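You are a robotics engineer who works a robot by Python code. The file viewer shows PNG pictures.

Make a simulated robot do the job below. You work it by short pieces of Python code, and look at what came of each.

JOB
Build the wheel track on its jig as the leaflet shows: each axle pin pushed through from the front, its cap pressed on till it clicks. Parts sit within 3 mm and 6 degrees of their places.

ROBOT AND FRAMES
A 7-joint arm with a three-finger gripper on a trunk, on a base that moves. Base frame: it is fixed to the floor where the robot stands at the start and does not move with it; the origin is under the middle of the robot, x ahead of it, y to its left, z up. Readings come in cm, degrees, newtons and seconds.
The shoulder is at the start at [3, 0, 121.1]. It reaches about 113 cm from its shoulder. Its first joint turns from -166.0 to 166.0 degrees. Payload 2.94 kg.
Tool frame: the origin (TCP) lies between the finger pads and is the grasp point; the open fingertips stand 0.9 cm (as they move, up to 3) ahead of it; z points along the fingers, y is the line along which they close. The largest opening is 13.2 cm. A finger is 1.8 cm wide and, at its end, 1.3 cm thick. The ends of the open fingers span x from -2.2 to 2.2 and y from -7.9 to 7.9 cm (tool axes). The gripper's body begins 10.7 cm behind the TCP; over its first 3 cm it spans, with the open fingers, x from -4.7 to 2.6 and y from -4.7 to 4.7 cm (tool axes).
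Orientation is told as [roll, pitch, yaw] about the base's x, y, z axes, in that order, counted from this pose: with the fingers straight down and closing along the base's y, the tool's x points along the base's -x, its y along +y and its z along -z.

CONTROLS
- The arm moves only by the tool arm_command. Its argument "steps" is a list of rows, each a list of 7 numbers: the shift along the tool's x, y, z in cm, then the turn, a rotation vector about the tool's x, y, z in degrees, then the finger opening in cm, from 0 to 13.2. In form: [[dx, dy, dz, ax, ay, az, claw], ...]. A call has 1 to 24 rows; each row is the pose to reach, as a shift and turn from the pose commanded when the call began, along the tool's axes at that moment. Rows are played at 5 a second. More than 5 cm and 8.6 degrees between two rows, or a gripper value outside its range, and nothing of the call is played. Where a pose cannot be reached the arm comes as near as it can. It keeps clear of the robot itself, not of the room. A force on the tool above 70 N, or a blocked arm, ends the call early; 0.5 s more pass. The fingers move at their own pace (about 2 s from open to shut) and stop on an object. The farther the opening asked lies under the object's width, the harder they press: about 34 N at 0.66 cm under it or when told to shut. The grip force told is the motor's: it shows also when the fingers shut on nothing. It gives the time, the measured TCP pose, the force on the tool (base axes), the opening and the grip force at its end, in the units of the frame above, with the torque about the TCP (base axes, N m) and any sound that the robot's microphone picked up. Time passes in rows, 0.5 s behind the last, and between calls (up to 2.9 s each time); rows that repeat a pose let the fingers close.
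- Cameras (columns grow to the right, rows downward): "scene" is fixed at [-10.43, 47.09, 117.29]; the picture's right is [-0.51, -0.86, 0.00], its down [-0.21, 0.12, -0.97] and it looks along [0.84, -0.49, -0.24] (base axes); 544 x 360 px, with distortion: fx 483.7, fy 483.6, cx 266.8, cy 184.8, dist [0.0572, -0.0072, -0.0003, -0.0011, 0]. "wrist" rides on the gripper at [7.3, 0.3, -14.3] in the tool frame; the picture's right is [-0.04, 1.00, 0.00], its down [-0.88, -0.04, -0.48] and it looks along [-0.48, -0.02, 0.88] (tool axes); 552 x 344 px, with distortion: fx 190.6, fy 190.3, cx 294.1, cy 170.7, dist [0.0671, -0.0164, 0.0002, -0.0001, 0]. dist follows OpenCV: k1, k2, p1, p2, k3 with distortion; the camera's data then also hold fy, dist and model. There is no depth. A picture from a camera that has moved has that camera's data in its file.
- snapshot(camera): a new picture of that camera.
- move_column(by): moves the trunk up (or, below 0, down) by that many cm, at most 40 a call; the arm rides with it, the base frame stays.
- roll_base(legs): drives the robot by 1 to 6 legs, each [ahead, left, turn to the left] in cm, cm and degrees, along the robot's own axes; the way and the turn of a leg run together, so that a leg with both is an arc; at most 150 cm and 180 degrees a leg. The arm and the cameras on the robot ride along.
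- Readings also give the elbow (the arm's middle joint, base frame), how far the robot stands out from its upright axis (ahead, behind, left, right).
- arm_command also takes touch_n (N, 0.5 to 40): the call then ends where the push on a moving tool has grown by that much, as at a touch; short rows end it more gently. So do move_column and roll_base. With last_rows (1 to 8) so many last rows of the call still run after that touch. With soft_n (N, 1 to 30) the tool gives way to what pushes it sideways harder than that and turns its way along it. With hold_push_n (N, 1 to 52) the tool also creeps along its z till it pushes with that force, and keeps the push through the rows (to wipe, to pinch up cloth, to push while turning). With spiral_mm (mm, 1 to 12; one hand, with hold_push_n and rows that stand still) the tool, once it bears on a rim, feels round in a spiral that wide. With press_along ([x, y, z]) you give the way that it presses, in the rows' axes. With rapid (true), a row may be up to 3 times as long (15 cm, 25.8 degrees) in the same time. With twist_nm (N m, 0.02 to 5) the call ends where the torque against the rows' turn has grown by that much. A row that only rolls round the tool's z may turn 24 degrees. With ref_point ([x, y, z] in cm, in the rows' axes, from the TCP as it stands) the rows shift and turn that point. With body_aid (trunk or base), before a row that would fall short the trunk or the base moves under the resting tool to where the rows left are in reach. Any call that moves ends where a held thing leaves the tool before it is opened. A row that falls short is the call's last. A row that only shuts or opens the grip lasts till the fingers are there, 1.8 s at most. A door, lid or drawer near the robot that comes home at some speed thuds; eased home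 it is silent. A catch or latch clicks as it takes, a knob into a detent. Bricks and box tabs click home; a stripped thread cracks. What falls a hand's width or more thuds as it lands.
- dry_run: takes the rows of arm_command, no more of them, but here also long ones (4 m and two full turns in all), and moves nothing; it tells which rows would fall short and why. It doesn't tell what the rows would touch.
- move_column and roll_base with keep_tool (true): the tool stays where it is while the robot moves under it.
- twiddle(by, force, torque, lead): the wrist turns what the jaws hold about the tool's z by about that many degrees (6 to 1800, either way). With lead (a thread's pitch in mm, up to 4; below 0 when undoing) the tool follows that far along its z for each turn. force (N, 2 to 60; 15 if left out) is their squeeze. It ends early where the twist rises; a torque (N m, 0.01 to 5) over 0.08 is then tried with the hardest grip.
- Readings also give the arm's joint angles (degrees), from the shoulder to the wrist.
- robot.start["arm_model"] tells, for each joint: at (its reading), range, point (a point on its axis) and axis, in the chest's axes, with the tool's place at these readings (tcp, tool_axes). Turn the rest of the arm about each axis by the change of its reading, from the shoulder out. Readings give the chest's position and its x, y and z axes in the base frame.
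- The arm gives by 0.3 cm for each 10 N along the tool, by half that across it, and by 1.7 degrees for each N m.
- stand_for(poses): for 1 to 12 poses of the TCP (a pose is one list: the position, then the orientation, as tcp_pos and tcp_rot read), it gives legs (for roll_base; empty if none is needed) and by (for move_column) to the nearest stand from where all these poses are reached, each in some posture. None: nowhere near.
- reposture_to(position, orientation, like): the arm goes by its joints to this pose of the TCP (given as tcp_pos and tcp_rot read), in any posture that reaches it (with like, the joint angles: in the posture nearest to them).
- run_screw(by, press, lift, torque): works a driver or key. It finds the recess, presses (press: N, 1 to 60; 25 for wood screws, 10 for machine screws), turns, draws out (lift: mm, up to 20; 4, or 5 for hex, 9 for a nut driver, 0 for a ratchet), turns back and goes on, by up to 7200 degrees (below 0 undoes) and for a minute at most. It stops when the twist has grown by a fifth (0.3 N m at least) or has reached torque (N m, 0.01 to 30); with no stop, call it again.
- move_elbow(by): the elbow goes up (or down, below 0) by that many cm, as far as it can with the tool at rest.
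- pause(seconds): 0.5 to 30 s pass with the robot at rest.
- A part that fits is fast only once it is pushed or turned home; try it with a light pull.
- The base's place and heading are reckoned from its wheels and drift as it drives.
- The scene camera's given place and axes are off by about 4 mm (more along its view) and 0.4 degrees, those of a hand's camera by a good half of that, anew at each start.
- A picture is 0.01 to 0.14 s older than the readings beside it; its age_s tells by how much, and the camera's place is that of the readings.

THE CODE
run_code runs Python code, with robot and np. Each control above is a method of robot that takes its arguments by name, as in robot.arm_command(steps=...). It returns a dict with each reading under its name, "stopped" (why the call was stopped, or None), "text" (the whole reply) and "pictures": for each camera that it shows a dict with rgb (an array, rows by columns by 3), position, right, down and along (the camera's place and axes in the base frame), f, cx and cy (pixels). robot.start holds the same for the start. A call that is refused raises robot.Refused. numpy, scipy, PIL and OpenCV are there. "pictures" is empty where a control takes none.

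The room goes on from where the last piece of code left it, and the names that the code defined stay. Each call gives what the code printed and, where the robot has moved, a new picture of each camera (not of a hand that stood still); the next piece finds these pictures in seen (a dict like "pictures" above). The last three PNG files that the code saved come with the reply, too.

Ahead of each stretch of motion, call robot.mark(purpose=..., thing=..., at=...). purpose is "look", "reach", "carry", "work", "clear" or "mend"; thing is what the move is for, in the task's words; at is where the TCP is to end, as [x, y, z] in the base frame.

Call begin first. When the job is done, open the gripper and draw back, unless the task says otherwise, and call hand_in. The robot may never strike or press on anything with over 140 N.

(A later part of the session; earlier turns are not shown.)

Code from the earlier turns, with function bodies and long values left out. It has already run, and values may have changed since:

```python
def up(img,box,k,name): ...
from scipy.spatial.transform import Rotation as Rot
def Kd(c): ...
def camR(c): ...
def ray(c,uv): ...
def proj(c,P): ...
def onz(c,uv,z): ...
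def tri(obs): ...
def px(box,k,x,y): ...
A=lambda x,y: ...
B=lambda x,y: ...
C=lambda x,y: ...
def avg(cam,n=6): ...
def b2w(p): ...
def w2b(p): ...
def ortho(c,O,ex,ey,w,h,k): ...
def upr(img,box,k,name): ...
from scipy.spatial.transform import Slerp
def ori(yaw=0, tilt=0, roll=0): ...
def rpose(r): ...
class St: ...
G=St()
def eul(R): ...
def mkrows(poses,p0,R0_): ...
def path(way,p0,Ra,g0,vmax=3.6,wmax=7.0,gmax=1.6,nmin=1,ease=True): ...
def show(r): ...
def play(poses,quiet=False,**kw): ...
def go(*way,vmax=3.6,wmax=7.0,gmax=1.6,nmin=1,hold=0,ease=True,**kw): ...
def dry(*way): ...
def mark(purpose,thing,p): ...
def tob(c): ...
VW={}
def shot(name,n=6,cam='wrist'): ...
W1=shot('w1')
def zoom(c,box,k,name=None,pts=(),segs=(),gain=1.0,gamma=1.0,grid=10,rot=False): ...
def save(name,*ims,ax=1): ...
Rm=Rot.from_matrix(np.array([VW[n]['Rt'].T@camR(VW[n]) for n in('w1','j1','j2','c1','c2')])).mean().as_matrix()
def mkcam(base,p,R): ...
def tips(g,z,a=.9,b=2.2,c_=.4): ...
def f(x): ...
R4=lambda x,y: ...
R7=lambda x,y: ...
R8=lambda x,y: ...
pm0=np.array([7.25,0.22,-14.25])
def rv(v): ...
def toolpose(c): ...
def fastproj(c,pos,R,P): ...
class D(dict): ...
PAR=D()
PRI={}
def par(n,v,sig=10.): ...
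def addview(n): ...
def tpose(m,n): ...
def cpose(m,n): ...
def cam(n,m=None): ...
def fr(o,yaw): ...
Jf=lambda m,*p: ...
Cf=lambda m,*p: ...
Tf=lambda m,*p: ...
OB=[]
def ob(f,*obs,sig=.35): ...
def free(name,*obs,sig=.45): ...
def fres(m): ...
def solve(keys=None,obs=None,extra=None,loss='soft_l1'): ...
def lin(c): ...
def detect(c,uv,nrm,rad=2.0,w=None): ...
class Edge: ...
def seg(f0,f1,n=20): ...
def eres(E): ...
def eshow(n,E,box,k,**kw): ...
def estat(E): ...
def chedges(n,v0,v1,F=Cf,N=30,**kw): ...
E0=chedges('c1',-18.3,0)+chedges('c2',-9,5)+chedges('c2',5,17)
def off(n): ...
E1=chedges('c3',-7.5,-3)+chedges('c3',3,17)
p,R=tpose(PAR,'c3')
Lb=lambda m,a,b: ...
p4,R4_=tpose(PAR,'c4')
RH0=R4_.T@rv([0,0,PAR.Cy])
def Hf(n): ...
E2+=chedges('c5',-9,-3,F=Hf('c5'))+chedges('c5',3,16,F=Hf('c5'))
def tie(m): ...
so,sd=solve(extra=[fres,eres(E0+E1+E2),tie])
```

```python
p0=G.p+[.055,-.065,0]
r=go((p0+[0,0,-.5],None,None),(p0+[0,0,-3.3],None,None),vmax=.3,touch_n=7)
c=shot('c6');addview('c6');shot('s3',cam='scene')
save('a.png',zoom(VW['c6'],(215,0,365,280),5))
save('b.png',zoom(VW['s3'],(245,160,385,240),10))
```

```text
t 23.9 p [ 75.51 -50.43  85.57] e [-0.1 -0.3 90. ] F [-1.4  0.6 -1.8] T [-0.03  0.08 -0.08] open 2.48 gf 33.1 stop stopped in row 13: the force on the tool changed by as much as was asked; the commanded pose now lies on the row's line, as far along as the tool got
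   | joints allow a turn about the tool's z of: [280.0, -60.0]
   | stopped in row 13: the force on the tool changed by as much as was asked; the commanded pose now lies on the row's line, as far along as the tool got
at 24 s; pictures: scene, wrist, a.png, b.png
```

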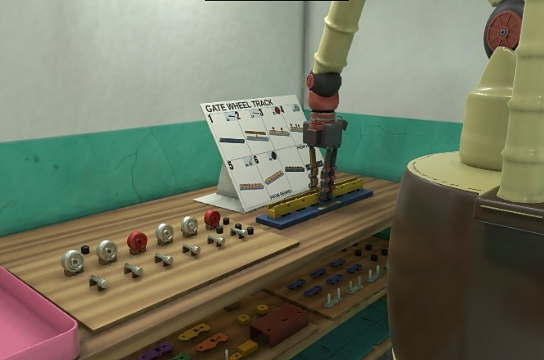

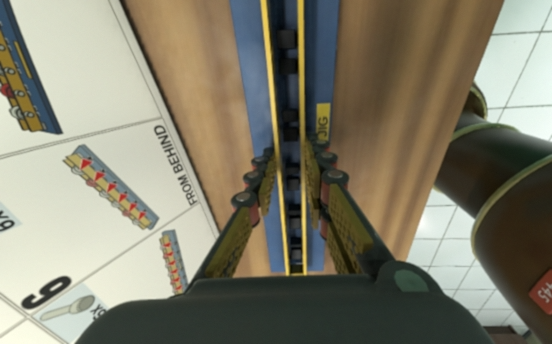

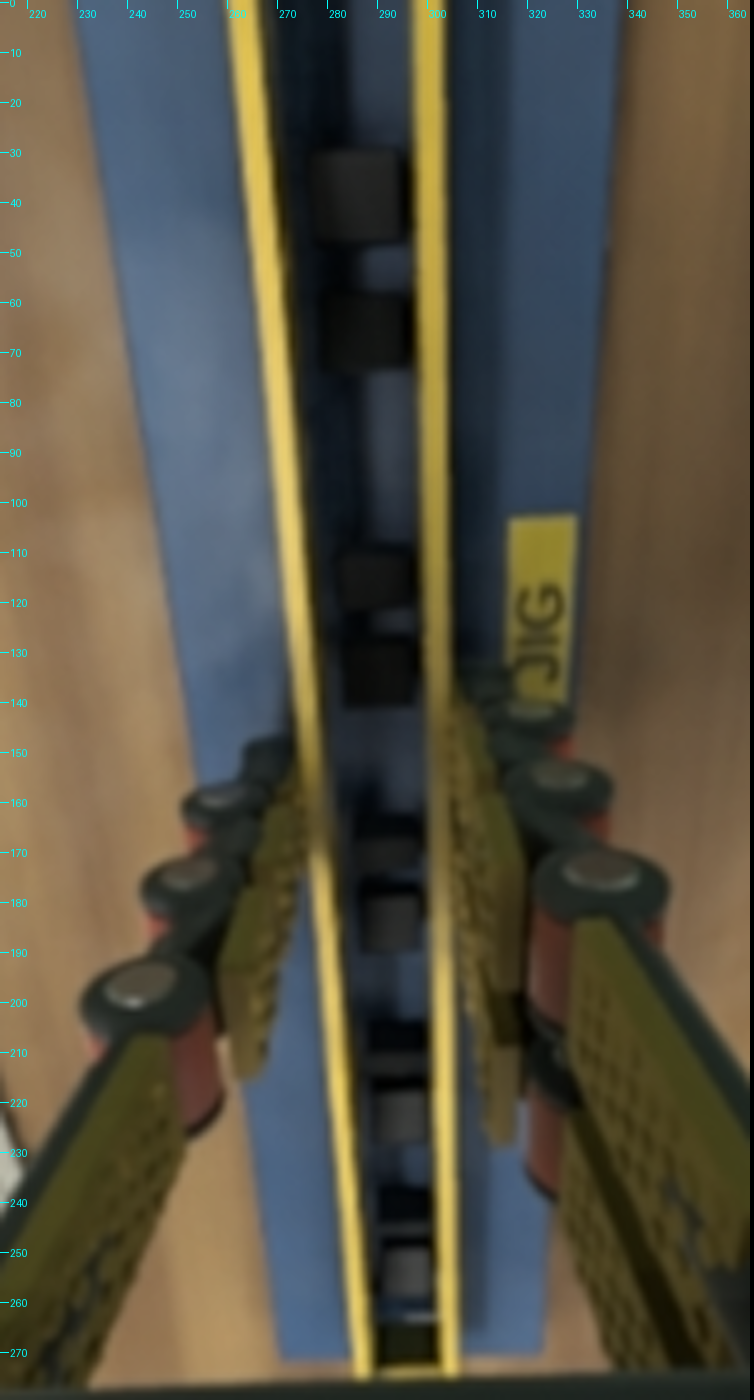

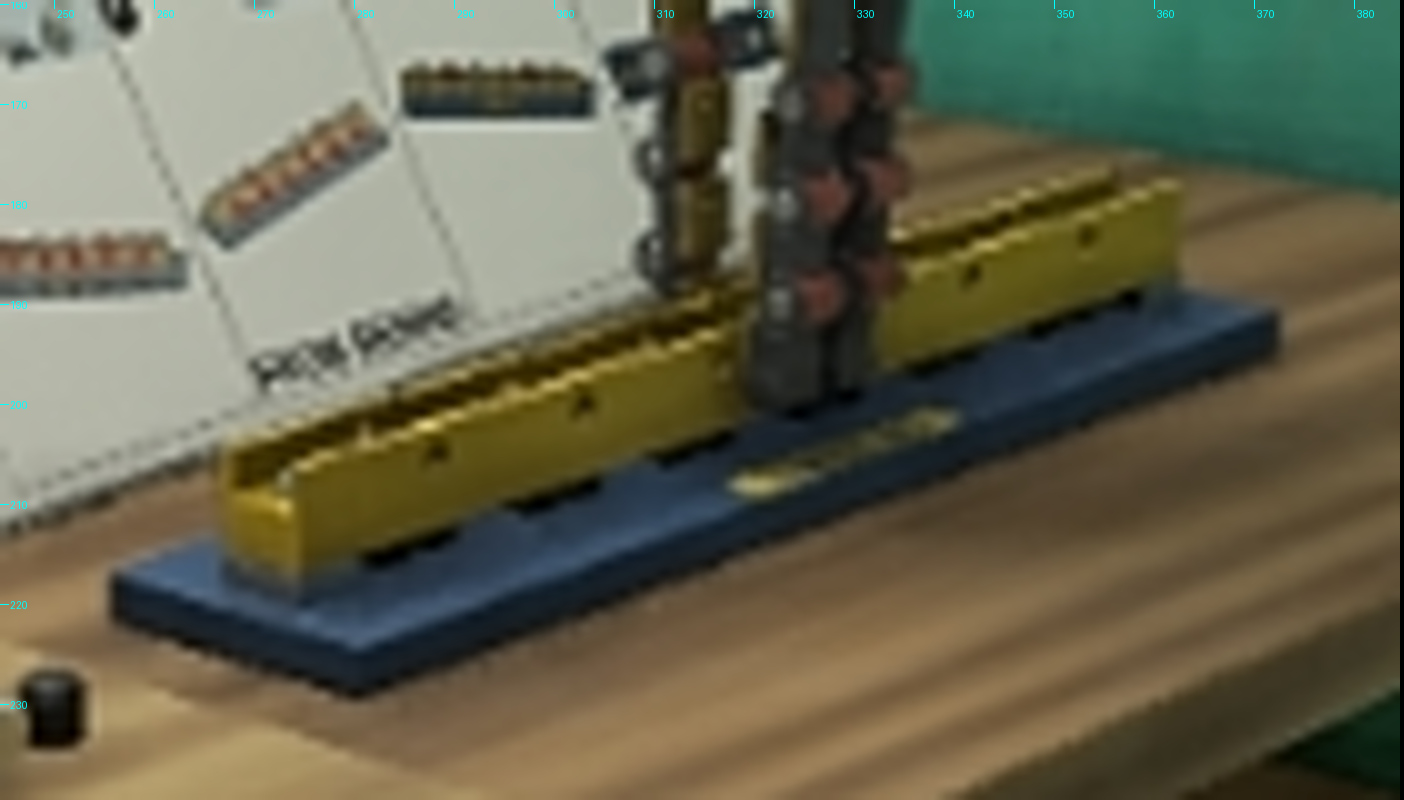

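```python
G.p=np.array([p0[0],p0[1],85.45]);G.R=ori(89.9);VW['c6']['cmd']=(G.p.copy(),G.R.copy())
save('a.png',zoom(VW['c3'],(30,55,200,295),6,gamma=.85),zoom(VW['c2'],(100,60,220,260),6,gamma=.85))
save('b.png',zoom(VW['s1'],(55,200,265,300),7,gamma=.9),zoom(VW['c1'],(120,50,220,200),5,gamma=.9),ax=0)
j=cam('j1');j2=cam('j2');c5=cam('c5')
ims=[ortho(x,Jf(PAR,3,20,1.3),-rv([0,0,PAR.Jy])[:,1],-rv([0,0,PAR.Jy])[:,0],40,6,38) for x in(cam('w1'),j,j2,c5)]
ims=[np.clip(255*(i/255.)**.6,0,255).astype(np.uint8) for i in ims]
for i in ims:
    for k in range(6):
        X=int((20+(k-2.5)*5.7)*38);i[:40,X]=[255,0,0];i[-40:,X]=[255,0,0]
save('c.png',*ims,ax=0)
```

```text
at 24 s; pictures: a.png, b.png, c.png
```

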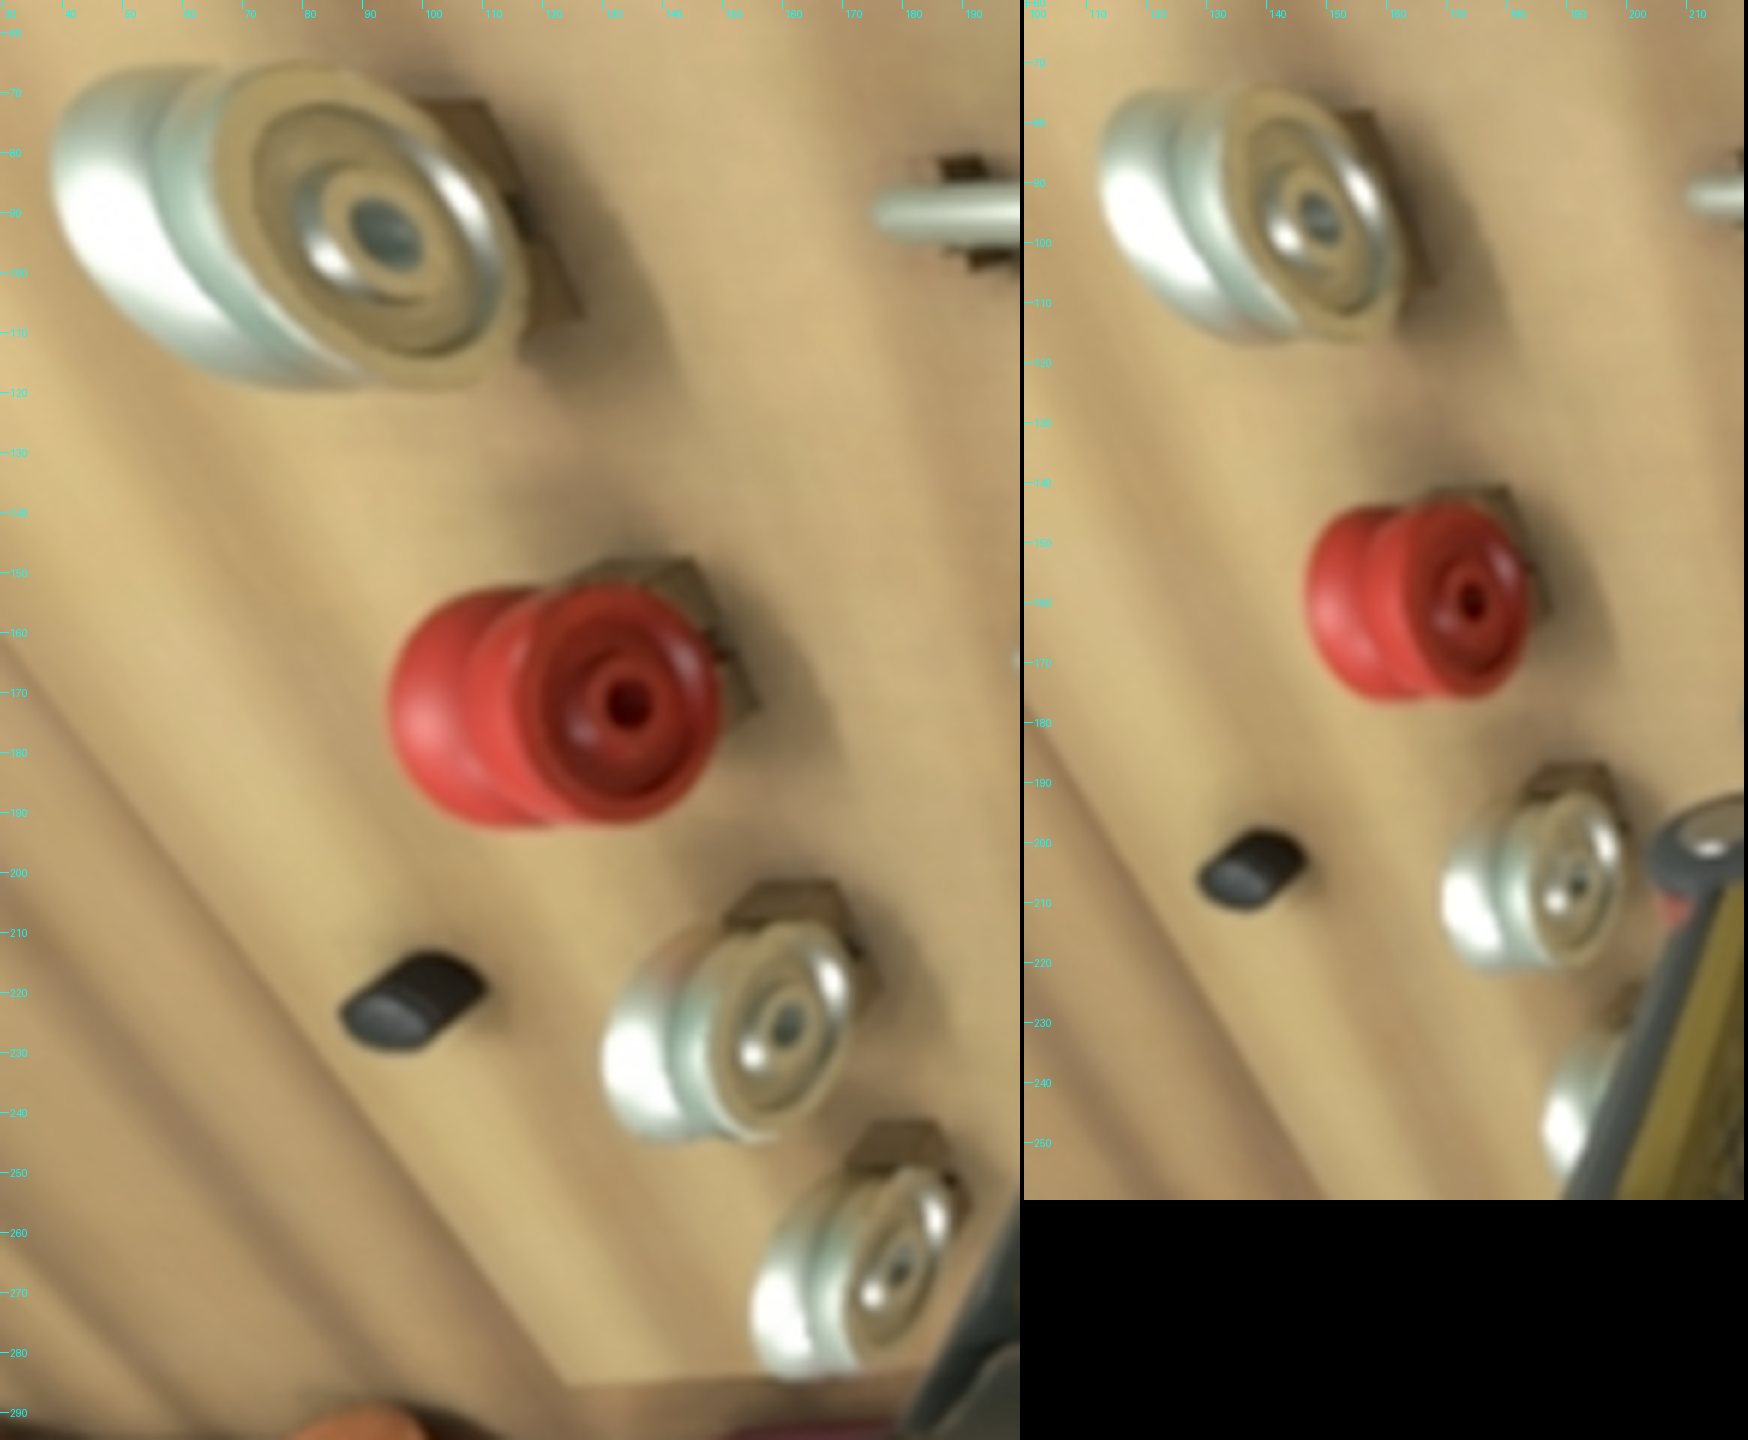

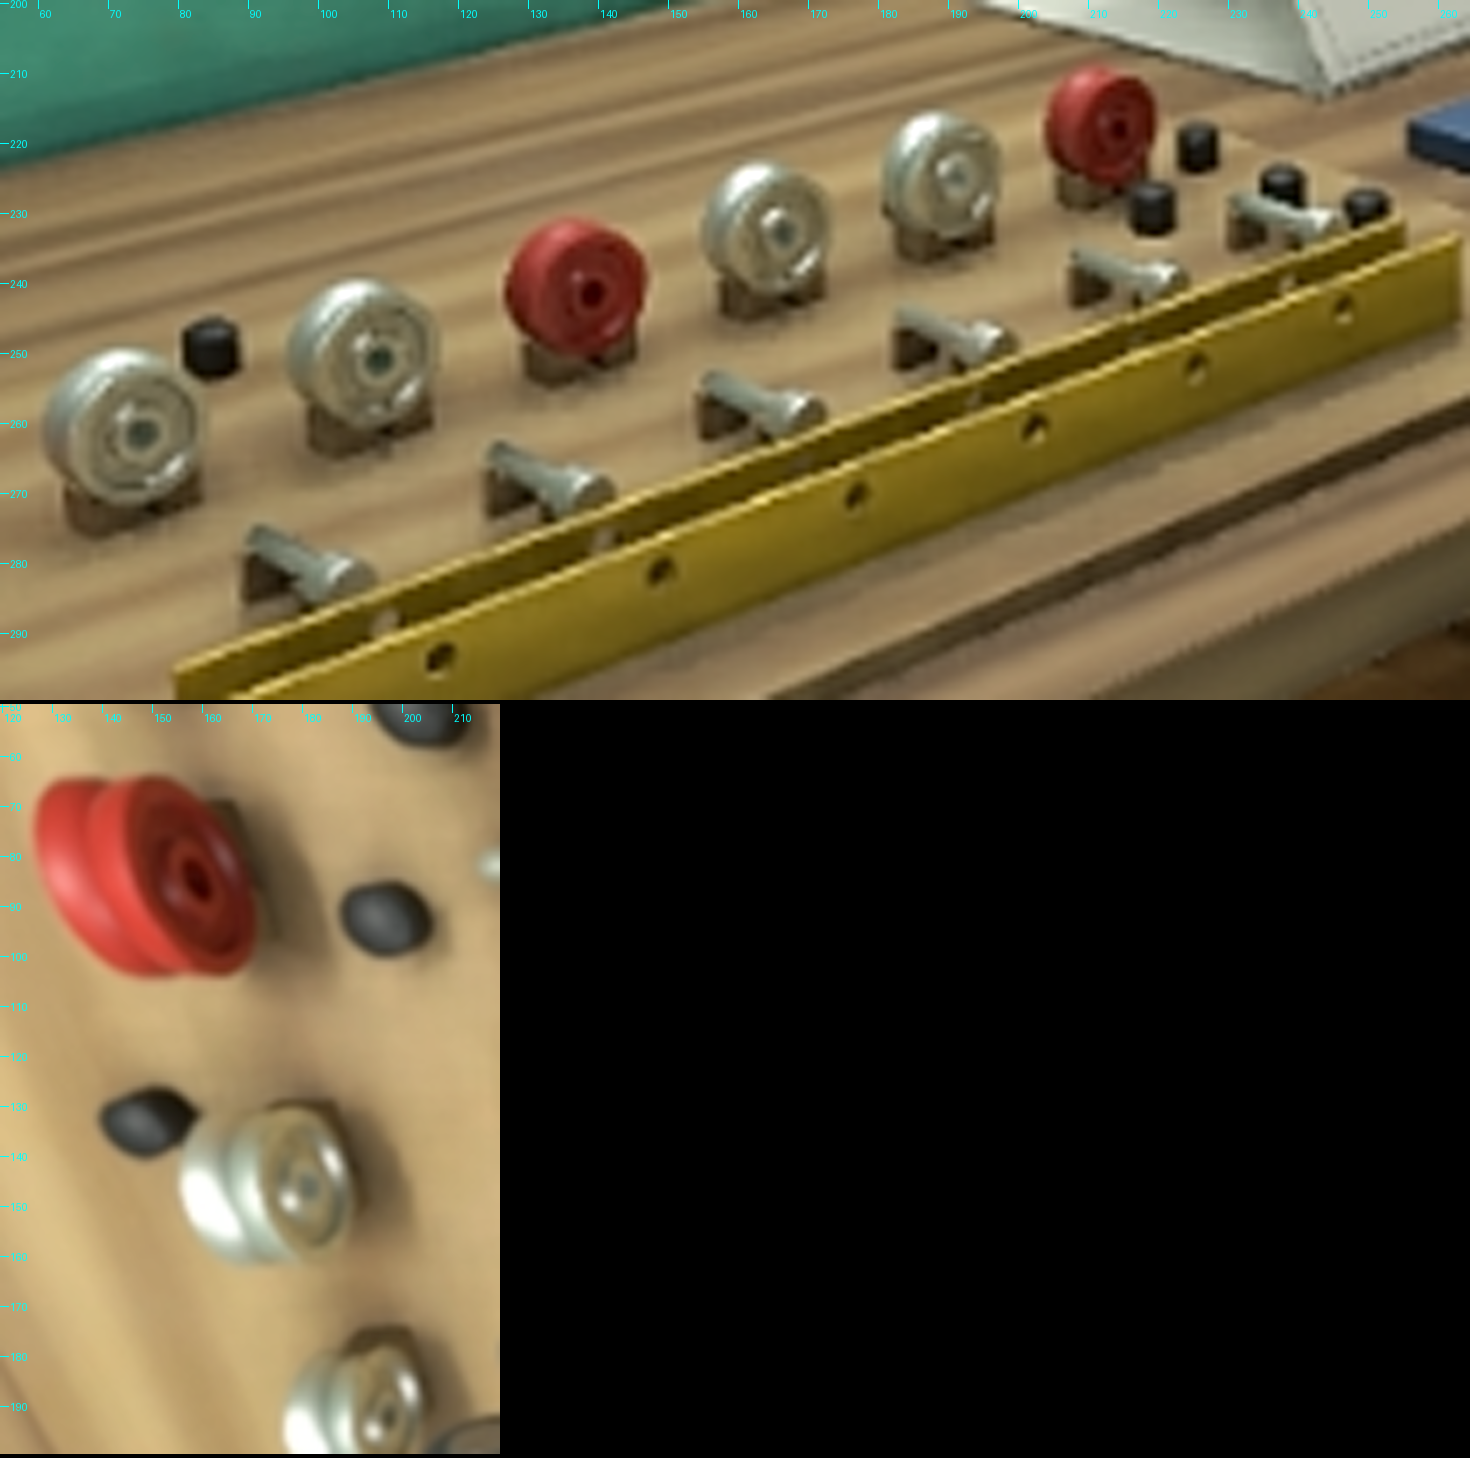

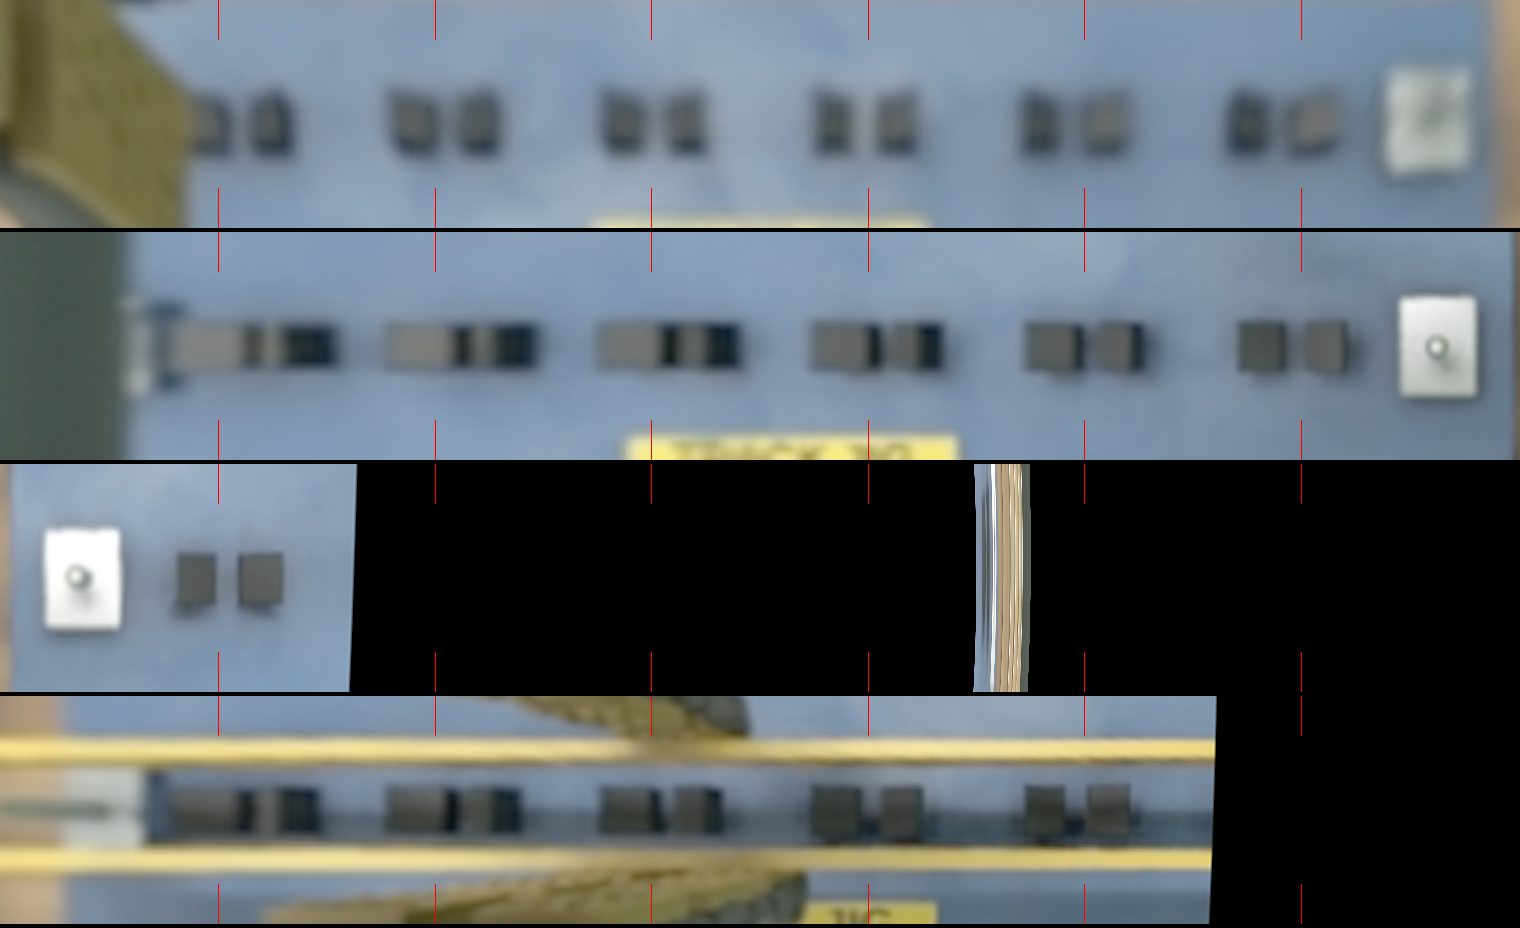

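```python
n0=len(OB)
par('Wh',[81.5,-.2,83.2]);par('Wy',.25,.3);par('wp',6.4,.3)
Wf=lambda m,k,du=0,dv=0,dz=0:fr(m.Wh,m.Wy)(du,(3-k)*m.wp+dv,dz)
for k,o in {1:[('c3',(179.5,266.5)),('s1',(74.8,261.3))],2:[('c3',(161,226.3)),('c2',(191.8,207.3)),('s1',(108.7,250.9))],3:[('c3',(134.4,172)),('c2',(174.3,159.8)),('s1',(139,241.4))],
 4:[('c3',(94.2,93.7)),('c2',(148.9,95.8)),('c1',(197,192.5)),('s1',(166.6,232.5))],5:[('c1',(181.3,146.5)),('s1',(191.3,224.8))],6:[('c1',(159,85)),('s1',(214.3,217.8))]}.items():
    ob(lambda m,k=k:Wf(m,k),*o)
par('hz',-.7,.5);par('pitch',5.6,.03)
for k,uv in enumerate([(117.4,293.4),(149,281),(177,270.2),(202.4,260.6),(225.4,251.8),(246.5,243.6)]):
    ob(lambda m,k=k:Cf(m,-m.cw,(2.5-k)*m.pitch,m.hz),('s1',uv))
OB[:]=[o for o in OB]
free('cap4',('s1',(225.7,220.5)),('c1',R4(1160,1005)),('w0x',None)) if 0 else None
PRI['cap5']=(PAR.cap5,np.array(5.))
ob(lambda m:m.cap5,('c3',(98.3,221.5)),('c2',(137.5,204.5)),('s1',(84.8,249.2)))
so,sd=solve(extra=[fres,eres(E0+E1+E2),tie])
for k in ('hp','hr','J','Jy','pad','Cc','chh','tray','Wh','Wy','wp','hz','pitch','cap1','cap2','cap3','cap5'): print(k,np.round(PAR[k],3),'+-',np.round(sd[k],3))
print([(n,(fastproj(VW[n],*cpose(PAR,n),fn(PAR))[0]-uv).round(1).tolist()) for n,fn,uv,sg in OB[n0:]])
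print('cap4',onz(cam('s1'),(225.7,220.5),81.35),tri([(cam('s1'),(225.7,220.5)),(cam('c1'),(148.5,38))]),'cap6',onz(cam('c1'),(148.7,133.3),81.35))
def circ(fc,rn,a0,a1,n=16,axis='u'):
    t=np.radians(np.linspace(a0,a1,n))
    def fn(m):
        c=fc(m);r_=rn(m)
        g=(lambda t:c+r_*np.c_[0*t,np.cos(t),np.sin(t)]) if axis=='u' else (lambda t:c+r_*np.c_[np.cos(t),np.sin(t),0*t])
        return g(t),g(t+.02)
    return fn
par('wr',1.9,.5);par('ww',1.5,.5)
E3=[]
for n,k in(('c3',3),('c2',3),('c1',6)):
    E3+=[Edge(n,circ(lambda m,k=k:Wf(m,k,m.ww),lambda m:m.wr,30,150),rad=3),Edge(n,circ(lambda m,k=k:Wf(m,k),lambda m:m.wr,-80,-10),rad=3)]
for i in range(2):
    for e in E3:e.find()
    so,sd=solve(['wr','ww'],[],[eres(E3)])
estat(E3);print(PAR.wr,PAR.ww)
save('a.png',eshow('c3',E3,(85,140,165,205),9),eshow('c1',E3,(120,55,180,115),9))
```

```text
hp [0.129 0.316 0.211] +- [0.03  0.032 0.048]
hr [-0.281  0.146 -0.313] +- [0.094 0.087 0.064]
J [ 75.546 -50.359  80.961] +- [0.037 0.038 0.078]
Jy -0.029 +- 0.071
pad [1.314 1.008 0.844] +- [0.01  0.009 0.076]
Cc [67.641 -0.541 83.204] +- [0.035 0.047 0.069]
chh 2.626 +- 0.04
tray [ 62.804 -26.341  80.494] +- [0.052 0.052 0.079]
Wh [ 8.126e+01 -1.600e-02  8.307e+01] +- [0.049 0.05  0.071]
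Wy 0.162 +- 0.104
wp 6.394 +- 0.014
hz -0.716 +- 0.045
pitch 5.594 +- 0.017
cap1 [ 73.403 -22.4    81.406] +- [0.047 0.048 0.1  ]
cap2 [ 76.931 -22.131  81.353] +- [0.052 0.048 0.096]
cap3 [ 78.738 -18.282  81.293] +- [0.06  0.054 0.104]
cap5 [89.236  6.96  81.283] +- [0.084 0.074 0.089]
[('c3', [0.2, -0.1]), ('s1', [-0.1, 0.0]), ('c3', [-0.2, -0.0]), ('c2', [0.1, -0.4]), ('s1', [-0.0, -0.1]), ('c3', [-0.1, 0.3]), ('c2', [-0.1, 0.2]), ('s1', [0.1, -0.1]), ('c3', [-0.1, -0.1]), ('c2', [-0.1, 0.3]), ('c1', [0.5, -0.1]), ('s1', [0.0, 0.2]), ('c1', [0.1, 0.0]), ('s1', [0.3, 0.2]), ('c1', [-0.1, -0.0]), ('s1', [0.0, 0.1]), ('s1', [0.3, 0.1]), ('s1', [0.0, 0.3]), ('s1', [0.1, 0.1]), ('s1', [0.1, -0.1]), ('s1', [0.2, -0.3]), ('s1', [0.1, -0.2]), ('c3', [0.1, -0.1]), ('c2', [-0.2, 0.1]), ('s1', [0.1, 0.0])]
cap4 [ 81.87669953 -23.09555086  81.35      ] (array([ 81.79212681, -23.07884231,  81.3566521 ]), [array([0.2, 0.1]), array([-0.4,  0.4])]) cap6 [ 85.56805572 -13.9699264   81.35      ]
[('c3', 16, 0.19), ('c3', 16, -0.05), ('c2', 16, -0.12), ('c2', 11, -0.22), ('c1', 16, -0.07), ('c1', 15, -0.01)]
1.6904255667918535 1.5898351208753785
at 24 s; pictures: a.png
```

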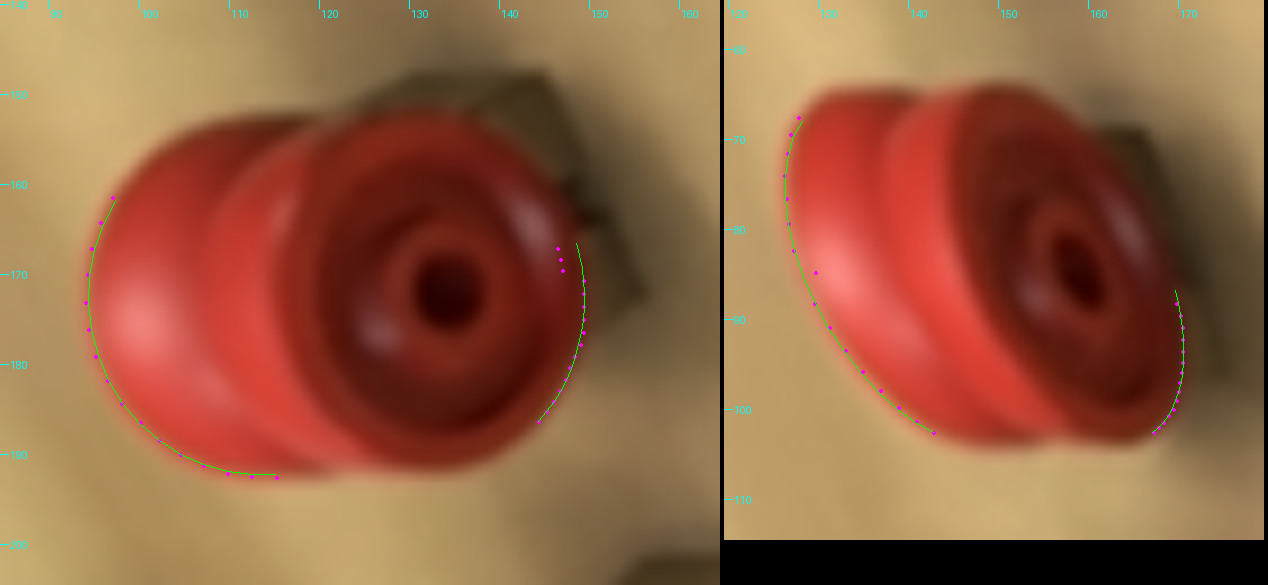

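```python
G.off=np.array([.12,-.09,.14])
def play(poses,quiet=False,**kw):
    while poses:
        k=len(poses) if len(poses)<=24 else min(24,(len(poses)+1)//2)
        part,poses=poses[:k],poses[k:]
        r=robot.arm_command(steps=mkrows(part,G.p,G.R),**kw)
        G.r=r; G.log.append(r)
        if r['stopped']:
            import re
            pm=rpose(r)[0]-G.off; q=[(G.p,G.R,G.g)]+part; best=None
            mm=re.search(r'row (\d+)',r['stopped']); last=min(int(mm.group(1)),len(part)) if mm else len(part)
            for a,b in list(zip(q,q[1:]))[max(0,last-4):last]:
                d=b[0]-a[0];t=np.clip((pm-a[0])@d/max(d@d,1e-9),0,1);x=a[0]+t*d;e=np.linalg.norm(x-pm)
                if best is None or e<=best[0]: best=(e,x,Slerp([0,1],Rot.from_matrix([a[1],b[1]]))(t).as_matrix(),b[2])
            _,G.p,G.R,G.g=best; break
        G.p,G.R,G.g=part[-1]
    if not quiet: show(r)
    return r
def show(r):
    p,R=rpose(r)
    print('t',r['clock'],'p',p.round(2),'cmd',G.p.round(2),'e',eul(R).round(1),'F',w2b(r['ft_force']).round(1),'T',w2b(r['wrist_torque']).round(2),'open',r['opening'],'gf',r['gripper_force'],'stop',(r['stopped'] or '')[:60])
    known=('clock','tcp_pos','tcp_rot','ft_force','wrist_torque','opening','gripper_force','joint angles','elbow','trunk travel','robot x','stands out','chest ','joints allow','stopped in')
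    for l in r['text'].split('\n'):
        if l.strip() and not l.startswith(known): print('   |',l)
def wheelc(k): return Wf(PAR,k,.8)
OFFT=np.array([.25,-.05,.17])
w=wheelc(6)+[0,0,.95+2.95]-OFFT
mark('clear','channel',G.p+[0,0,4])
r=go((None,None,3.6),gmax=5)
mark('reach','red wheel',w+OFFT)
r=go((G.p+[0,0,3.6],None,None),([80.5,-26,90.3],ori(90.2),3.4),(w+[0,0,1.8],ori(90.3),3.2))
c=shot('a1');addview('a1')
def wedges(n,k):
    return [Edge(n,circ(lambda m:Wf(m,k,m.ww),lambda m:m.wr,20,160),rad=3),Edge(n,circ(lambda m:Wf(m,k),lambda m:m.wr,20,160),rad=3)]
E=wedges('a1',6)
for e in E:e.find()
save('a.png',eshow('a1',E,(235,60,345,200),9))
```

```text
t 24.8 p [ 75.75 -50.32  85.48] cmd [ 75.42 -50.36  85.45] e [ 0.  -0.3 90. ] F [ 0.3 -0.3  0.7] T [-0.03 -0.02  0.02] open 3.57 gf 0.0 stop 
   | mean force: [-0.52, -0.23, -0.52]
t 28.3 p [ 81.94 -19.22  88.73] cmd [ 81.86 -19.15  88.6 ] e [ 0.3 -0.1 90.4] F [-0.1 -0.5 -1.3] T [-0.01 -0.03  0.  ] open 3.26 gf 0.0 stop
at 28 s; pictures: scene, wrist, a.png
```

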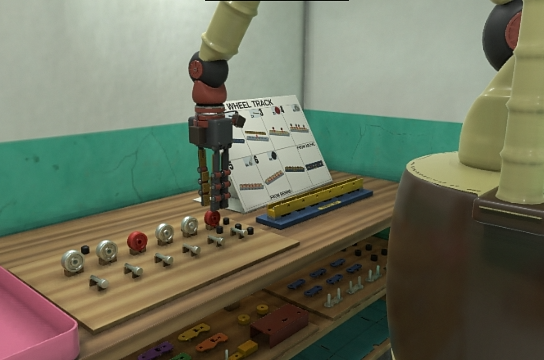

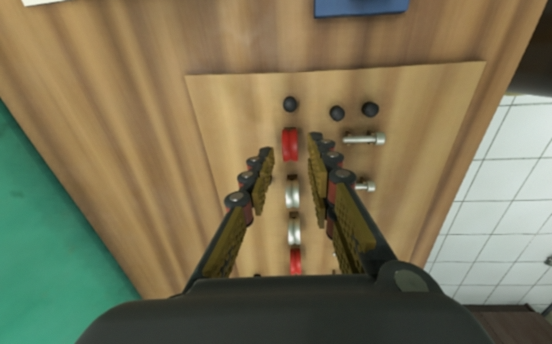

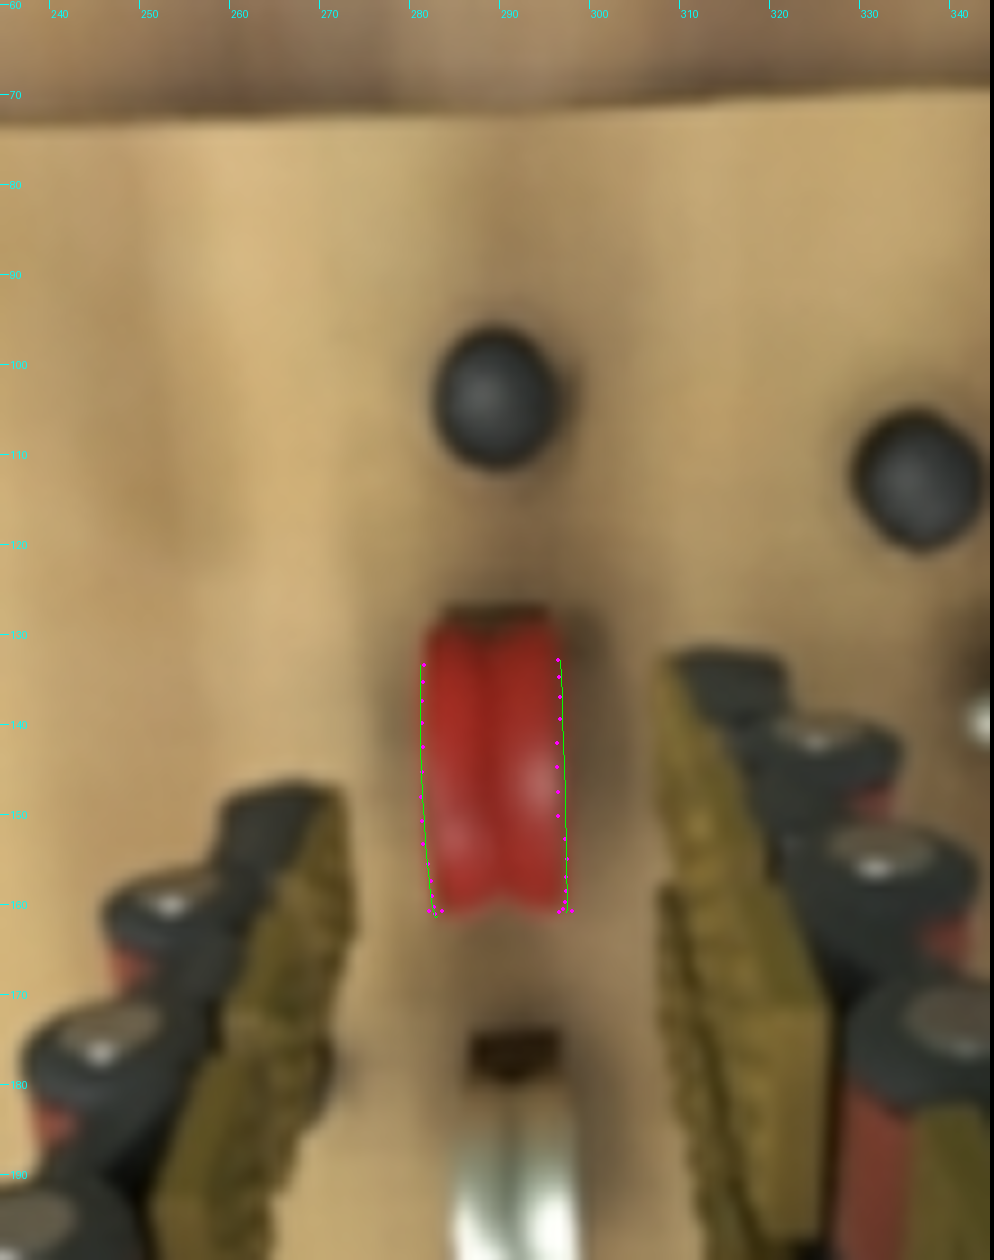

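```python
print(off('a1'))
def slot(i): return Jf(PAR,0,(3.5-i)*5.6,0)
par('K',Jf(PAR,0,0,PAR.pad[2]+PAR.chh),[.06,.06,.08]);par('Ky',PAR.Jy,.12)
Kf=lambda m,*p:fr(m.K,m.Ky)(*p)
OFFJ=np.array([.14,-.08,.14])
def grab_wheel(k,name):
    w=wheelc(k)+[0,0,.95+2.95]-OFFT
    go((w,None,2.6),vmax=1.2,quiet=True)
    return go((None,None,.85),gmax=5,hold=1)
def carry_wheel(i,name):
    t=slot(i);t[2]=90.45;mark('carry',name,[t[0],t[1],87.65]);t=t-OFFJ;p=G.p.copy()
    d=t-p
    return go((p+[0,0,2.6],None,None),([p[0]+d[0]*.15,p[1]+d[1]*.15,91.9],None,None),([p[0]+d[0]*.92,p[1]+d[1]*.9,91.9],ori(89.9),None),(t,None,None),hold=0)
r=grab_wheel(6,'red wheel')
r=carry_wheel(5,'red wheel')
c=shot('a2');addview('a2')
def jedges(n):
    # jig and seated channel, seen along their length
    v=VW[n]['tp'][0][1]-PAR.J[1];E=[]
    a,b=max(v-9.5,-18.3),v-3.2
    E+=chedges(n,a,b,F=Kf,N=16)
    if v+11<18: E+=chedges(n,v+10,min(v+20,18.3),F=Kf,N=16)
    E+=[Edge(n,seg(lambda m:Jf(m,m.jb,a,0),lambda m:Jf(m,m.jb,b+1,0))),Edge(n,seg(lambda m:Jf(m,-m.jf,a,0),lambda m:Jf(m,-m.jf,b,0)))]
    return E
E4=jedges('a2')+chedges('c6',-9,-3,F=Kf)+chedges('c6',3,16,F=Kf)+[Edge('c6',seg(lambda m:Jf(m,m.jb,-9,0),lambda m:Jf(m,m.jb,-1,0))),Edge('c6',seg(lambda m:Jf(m,-m.jf,-9,0),lambda m:Jf(m,-m.jf,-5.5,0))),Edge('c6',seg(lambda m:Jf(m,m.jb,13,0),lambda m:Jf(m,m.jb,19,0)))]
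for i in range(2):
    for e in E4:e.find()
    so,sd=solve(['a2_p','a2_r','c6_p','c6_r','K','Ky'],[],[eres(E4)])
estat(E4);print(PAR.K,PAR.Ky,off('a2'),tpose(PAR,'a2')[0])
save('a.png',eshow('a2',E4,(225,0,365,280),5),zoom(VW['a2'],(255,110,325,190),14))
```

```text
(array([ 0.14423161, -0.14278332,  0.05958988]), array([0.10951066, 0.21323369, 0.13783023]))
t 30.7 p [ 82.1  -19.29  87.01] cmd [ 81.86 -19.15  86.8 ] e [ 0.  -0.3 90.3] F [ 0.3 -0.3  0.4] T [0.01 0.01 0.03] open 1.58 gf 21.9 stop 
   | mean force: [0.11, -0.06, 0.14]
t 34.7 p [ 75.56 -58.69  90.37] cmd [ 75.4  -58.68  90.31] e [ 0.1  0.  89.9] F [ 0.4  0.5 -0.5] T [ 0.    0.   -0.01] open 1.58 gf 22.3 stop 
[('a2', 16, -0.12), ('a2', 16, 0.04), ('a2', 16, 0.14), ('a2', 16, -0.16), ('a2', 16, -0.2), ('a2', 16, 0.39), ('a2', 16, 0.28), ('a2', 16, -0.33), ('a2', 20, -0.01), ('a2', 20, 0.03), ('c6', 30, 0.1), ('c6', 30, -0.14), ('c6', 30, 0.17), ('c6', 30, -0.12), ('c6', 29, -0.06), ('c6', 29, 0.11), ('c6', 29, 0.14), ('c6', 29, -0.32), ('c6', 20, -0.04), ('c6', 20, -0.06), ('c6', 20, 0.02)]
[ 75.56927285 -50.35947744  84.47754695] -0.05271333964579293 (array([ 0.15165019, -0.04138178,  0.05972335]), array([-0.00056796,  0.11851643,  0.06748975])) [ 75.55301768 -58.72083581  90.36972335]
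at 35 s; pictures: scene, wrist, a.png
```

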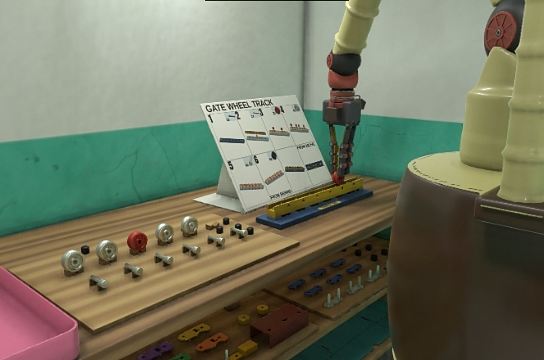

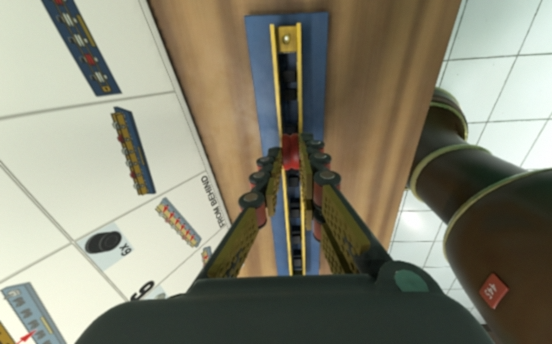

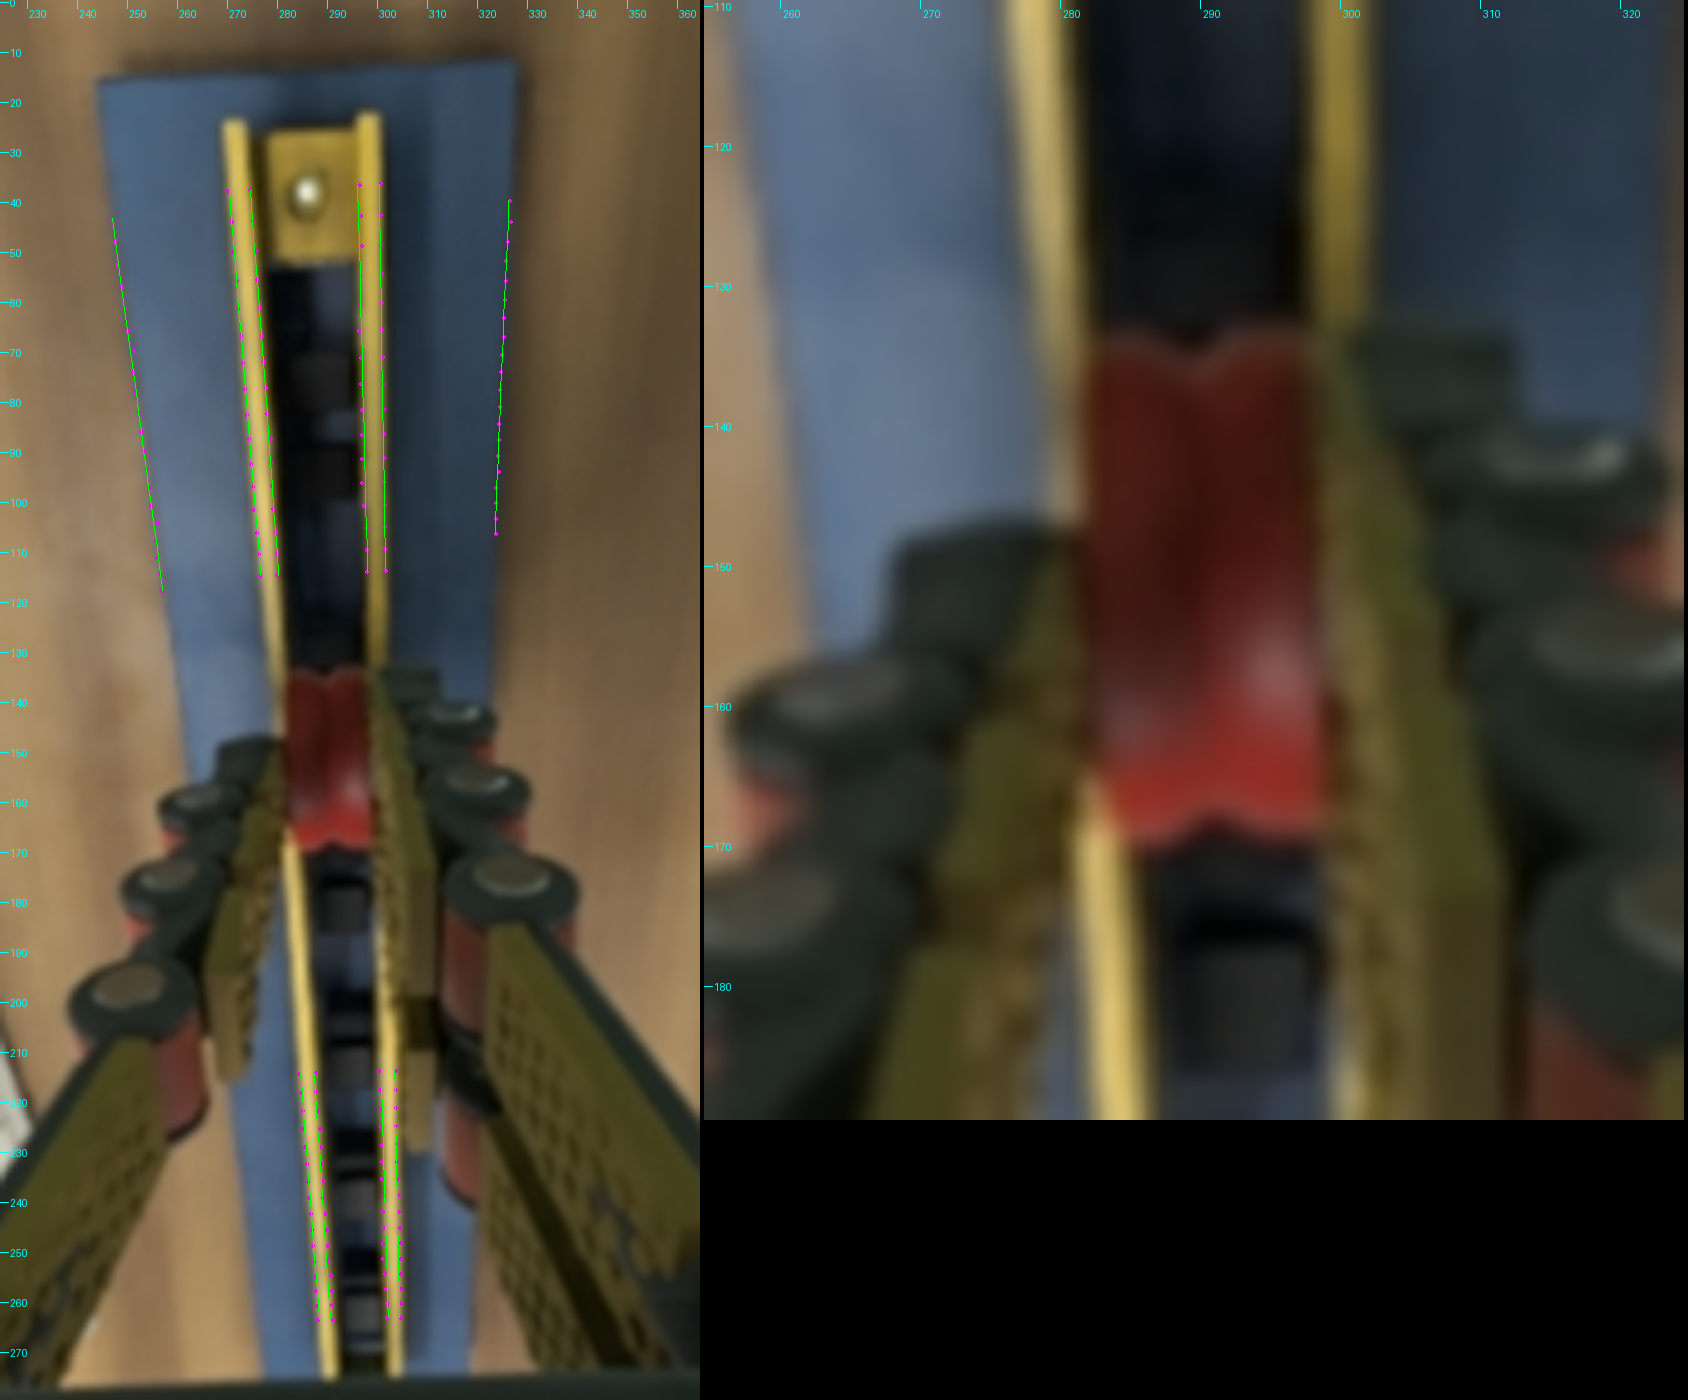

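```python
ob(lambda m:Jf(m,0,-m.D,m.ph),('a2',(286.0,38.0)),sig=.7);ob(lambda m:Jf(m,m.jb,-m.jl,0),('a2',(243.6,15.6)),sig=.5);ob(lambda m:Jf(m,-m.jf,-m.jl,0),('a2',(328.3,11.3)),sig=.5)
so,sd=solve(['a2_p','a2_r'],[o for o in OB if o[0]=='a2'],[eres(E4)])
def toolcam(): return mkcam(W1,pm0+PAR.hp,rv(PAR.hr)@Rm)
tc=toolcam()
for uv in((289.3,136.3),(291.2,168)):
    o,v=ray(tc,uv);print(o+v*(3.9-o[2])/v[2])
p,R=tpose(PAR,'a2');wc=p+R@np.array([0,0,3.9]);print(wc,Kf(PAR,0,-8.4,0))
d=Kf(PAR,0,-8.4,0)-wc;d[2]=0
G.off=off('a2')[0]
p0=G.p+d
r=go((p0+[0,0,-.4],None,None),(p0+[0,0,-3.1],None,None),vmax=.45,touch_n=4)
c=shot('a3');addview('a3');shot('s4',cam='scene')
save('a.png',zoom(VW['a3'],(255,110,325,190),10),zoom(VW['s4'],(310,155,380,205),12))
```

```text
[ 1.53710597 -0.06471268  3.9       ]
[-1.94625221 -0.03840428  3.9       ]
[ 75.5456551  -58.66008873  86.4597988 ] [ 75.56154467 -58.75947389  84.47754695]
t 37.0 p [ 75.56 -58.75  87.64] cmd [ 75.42 -58.78  87.59] e [ 0.2 -0.1 90. ] F [-0.9  0.5  0.6] T [0.01 0.05 0.01] open 1.58 gf 21.7 stop stopped in row 9: the force on the tool changed by as much a
at 37 s; pictures: scene, wrist, a.png
```

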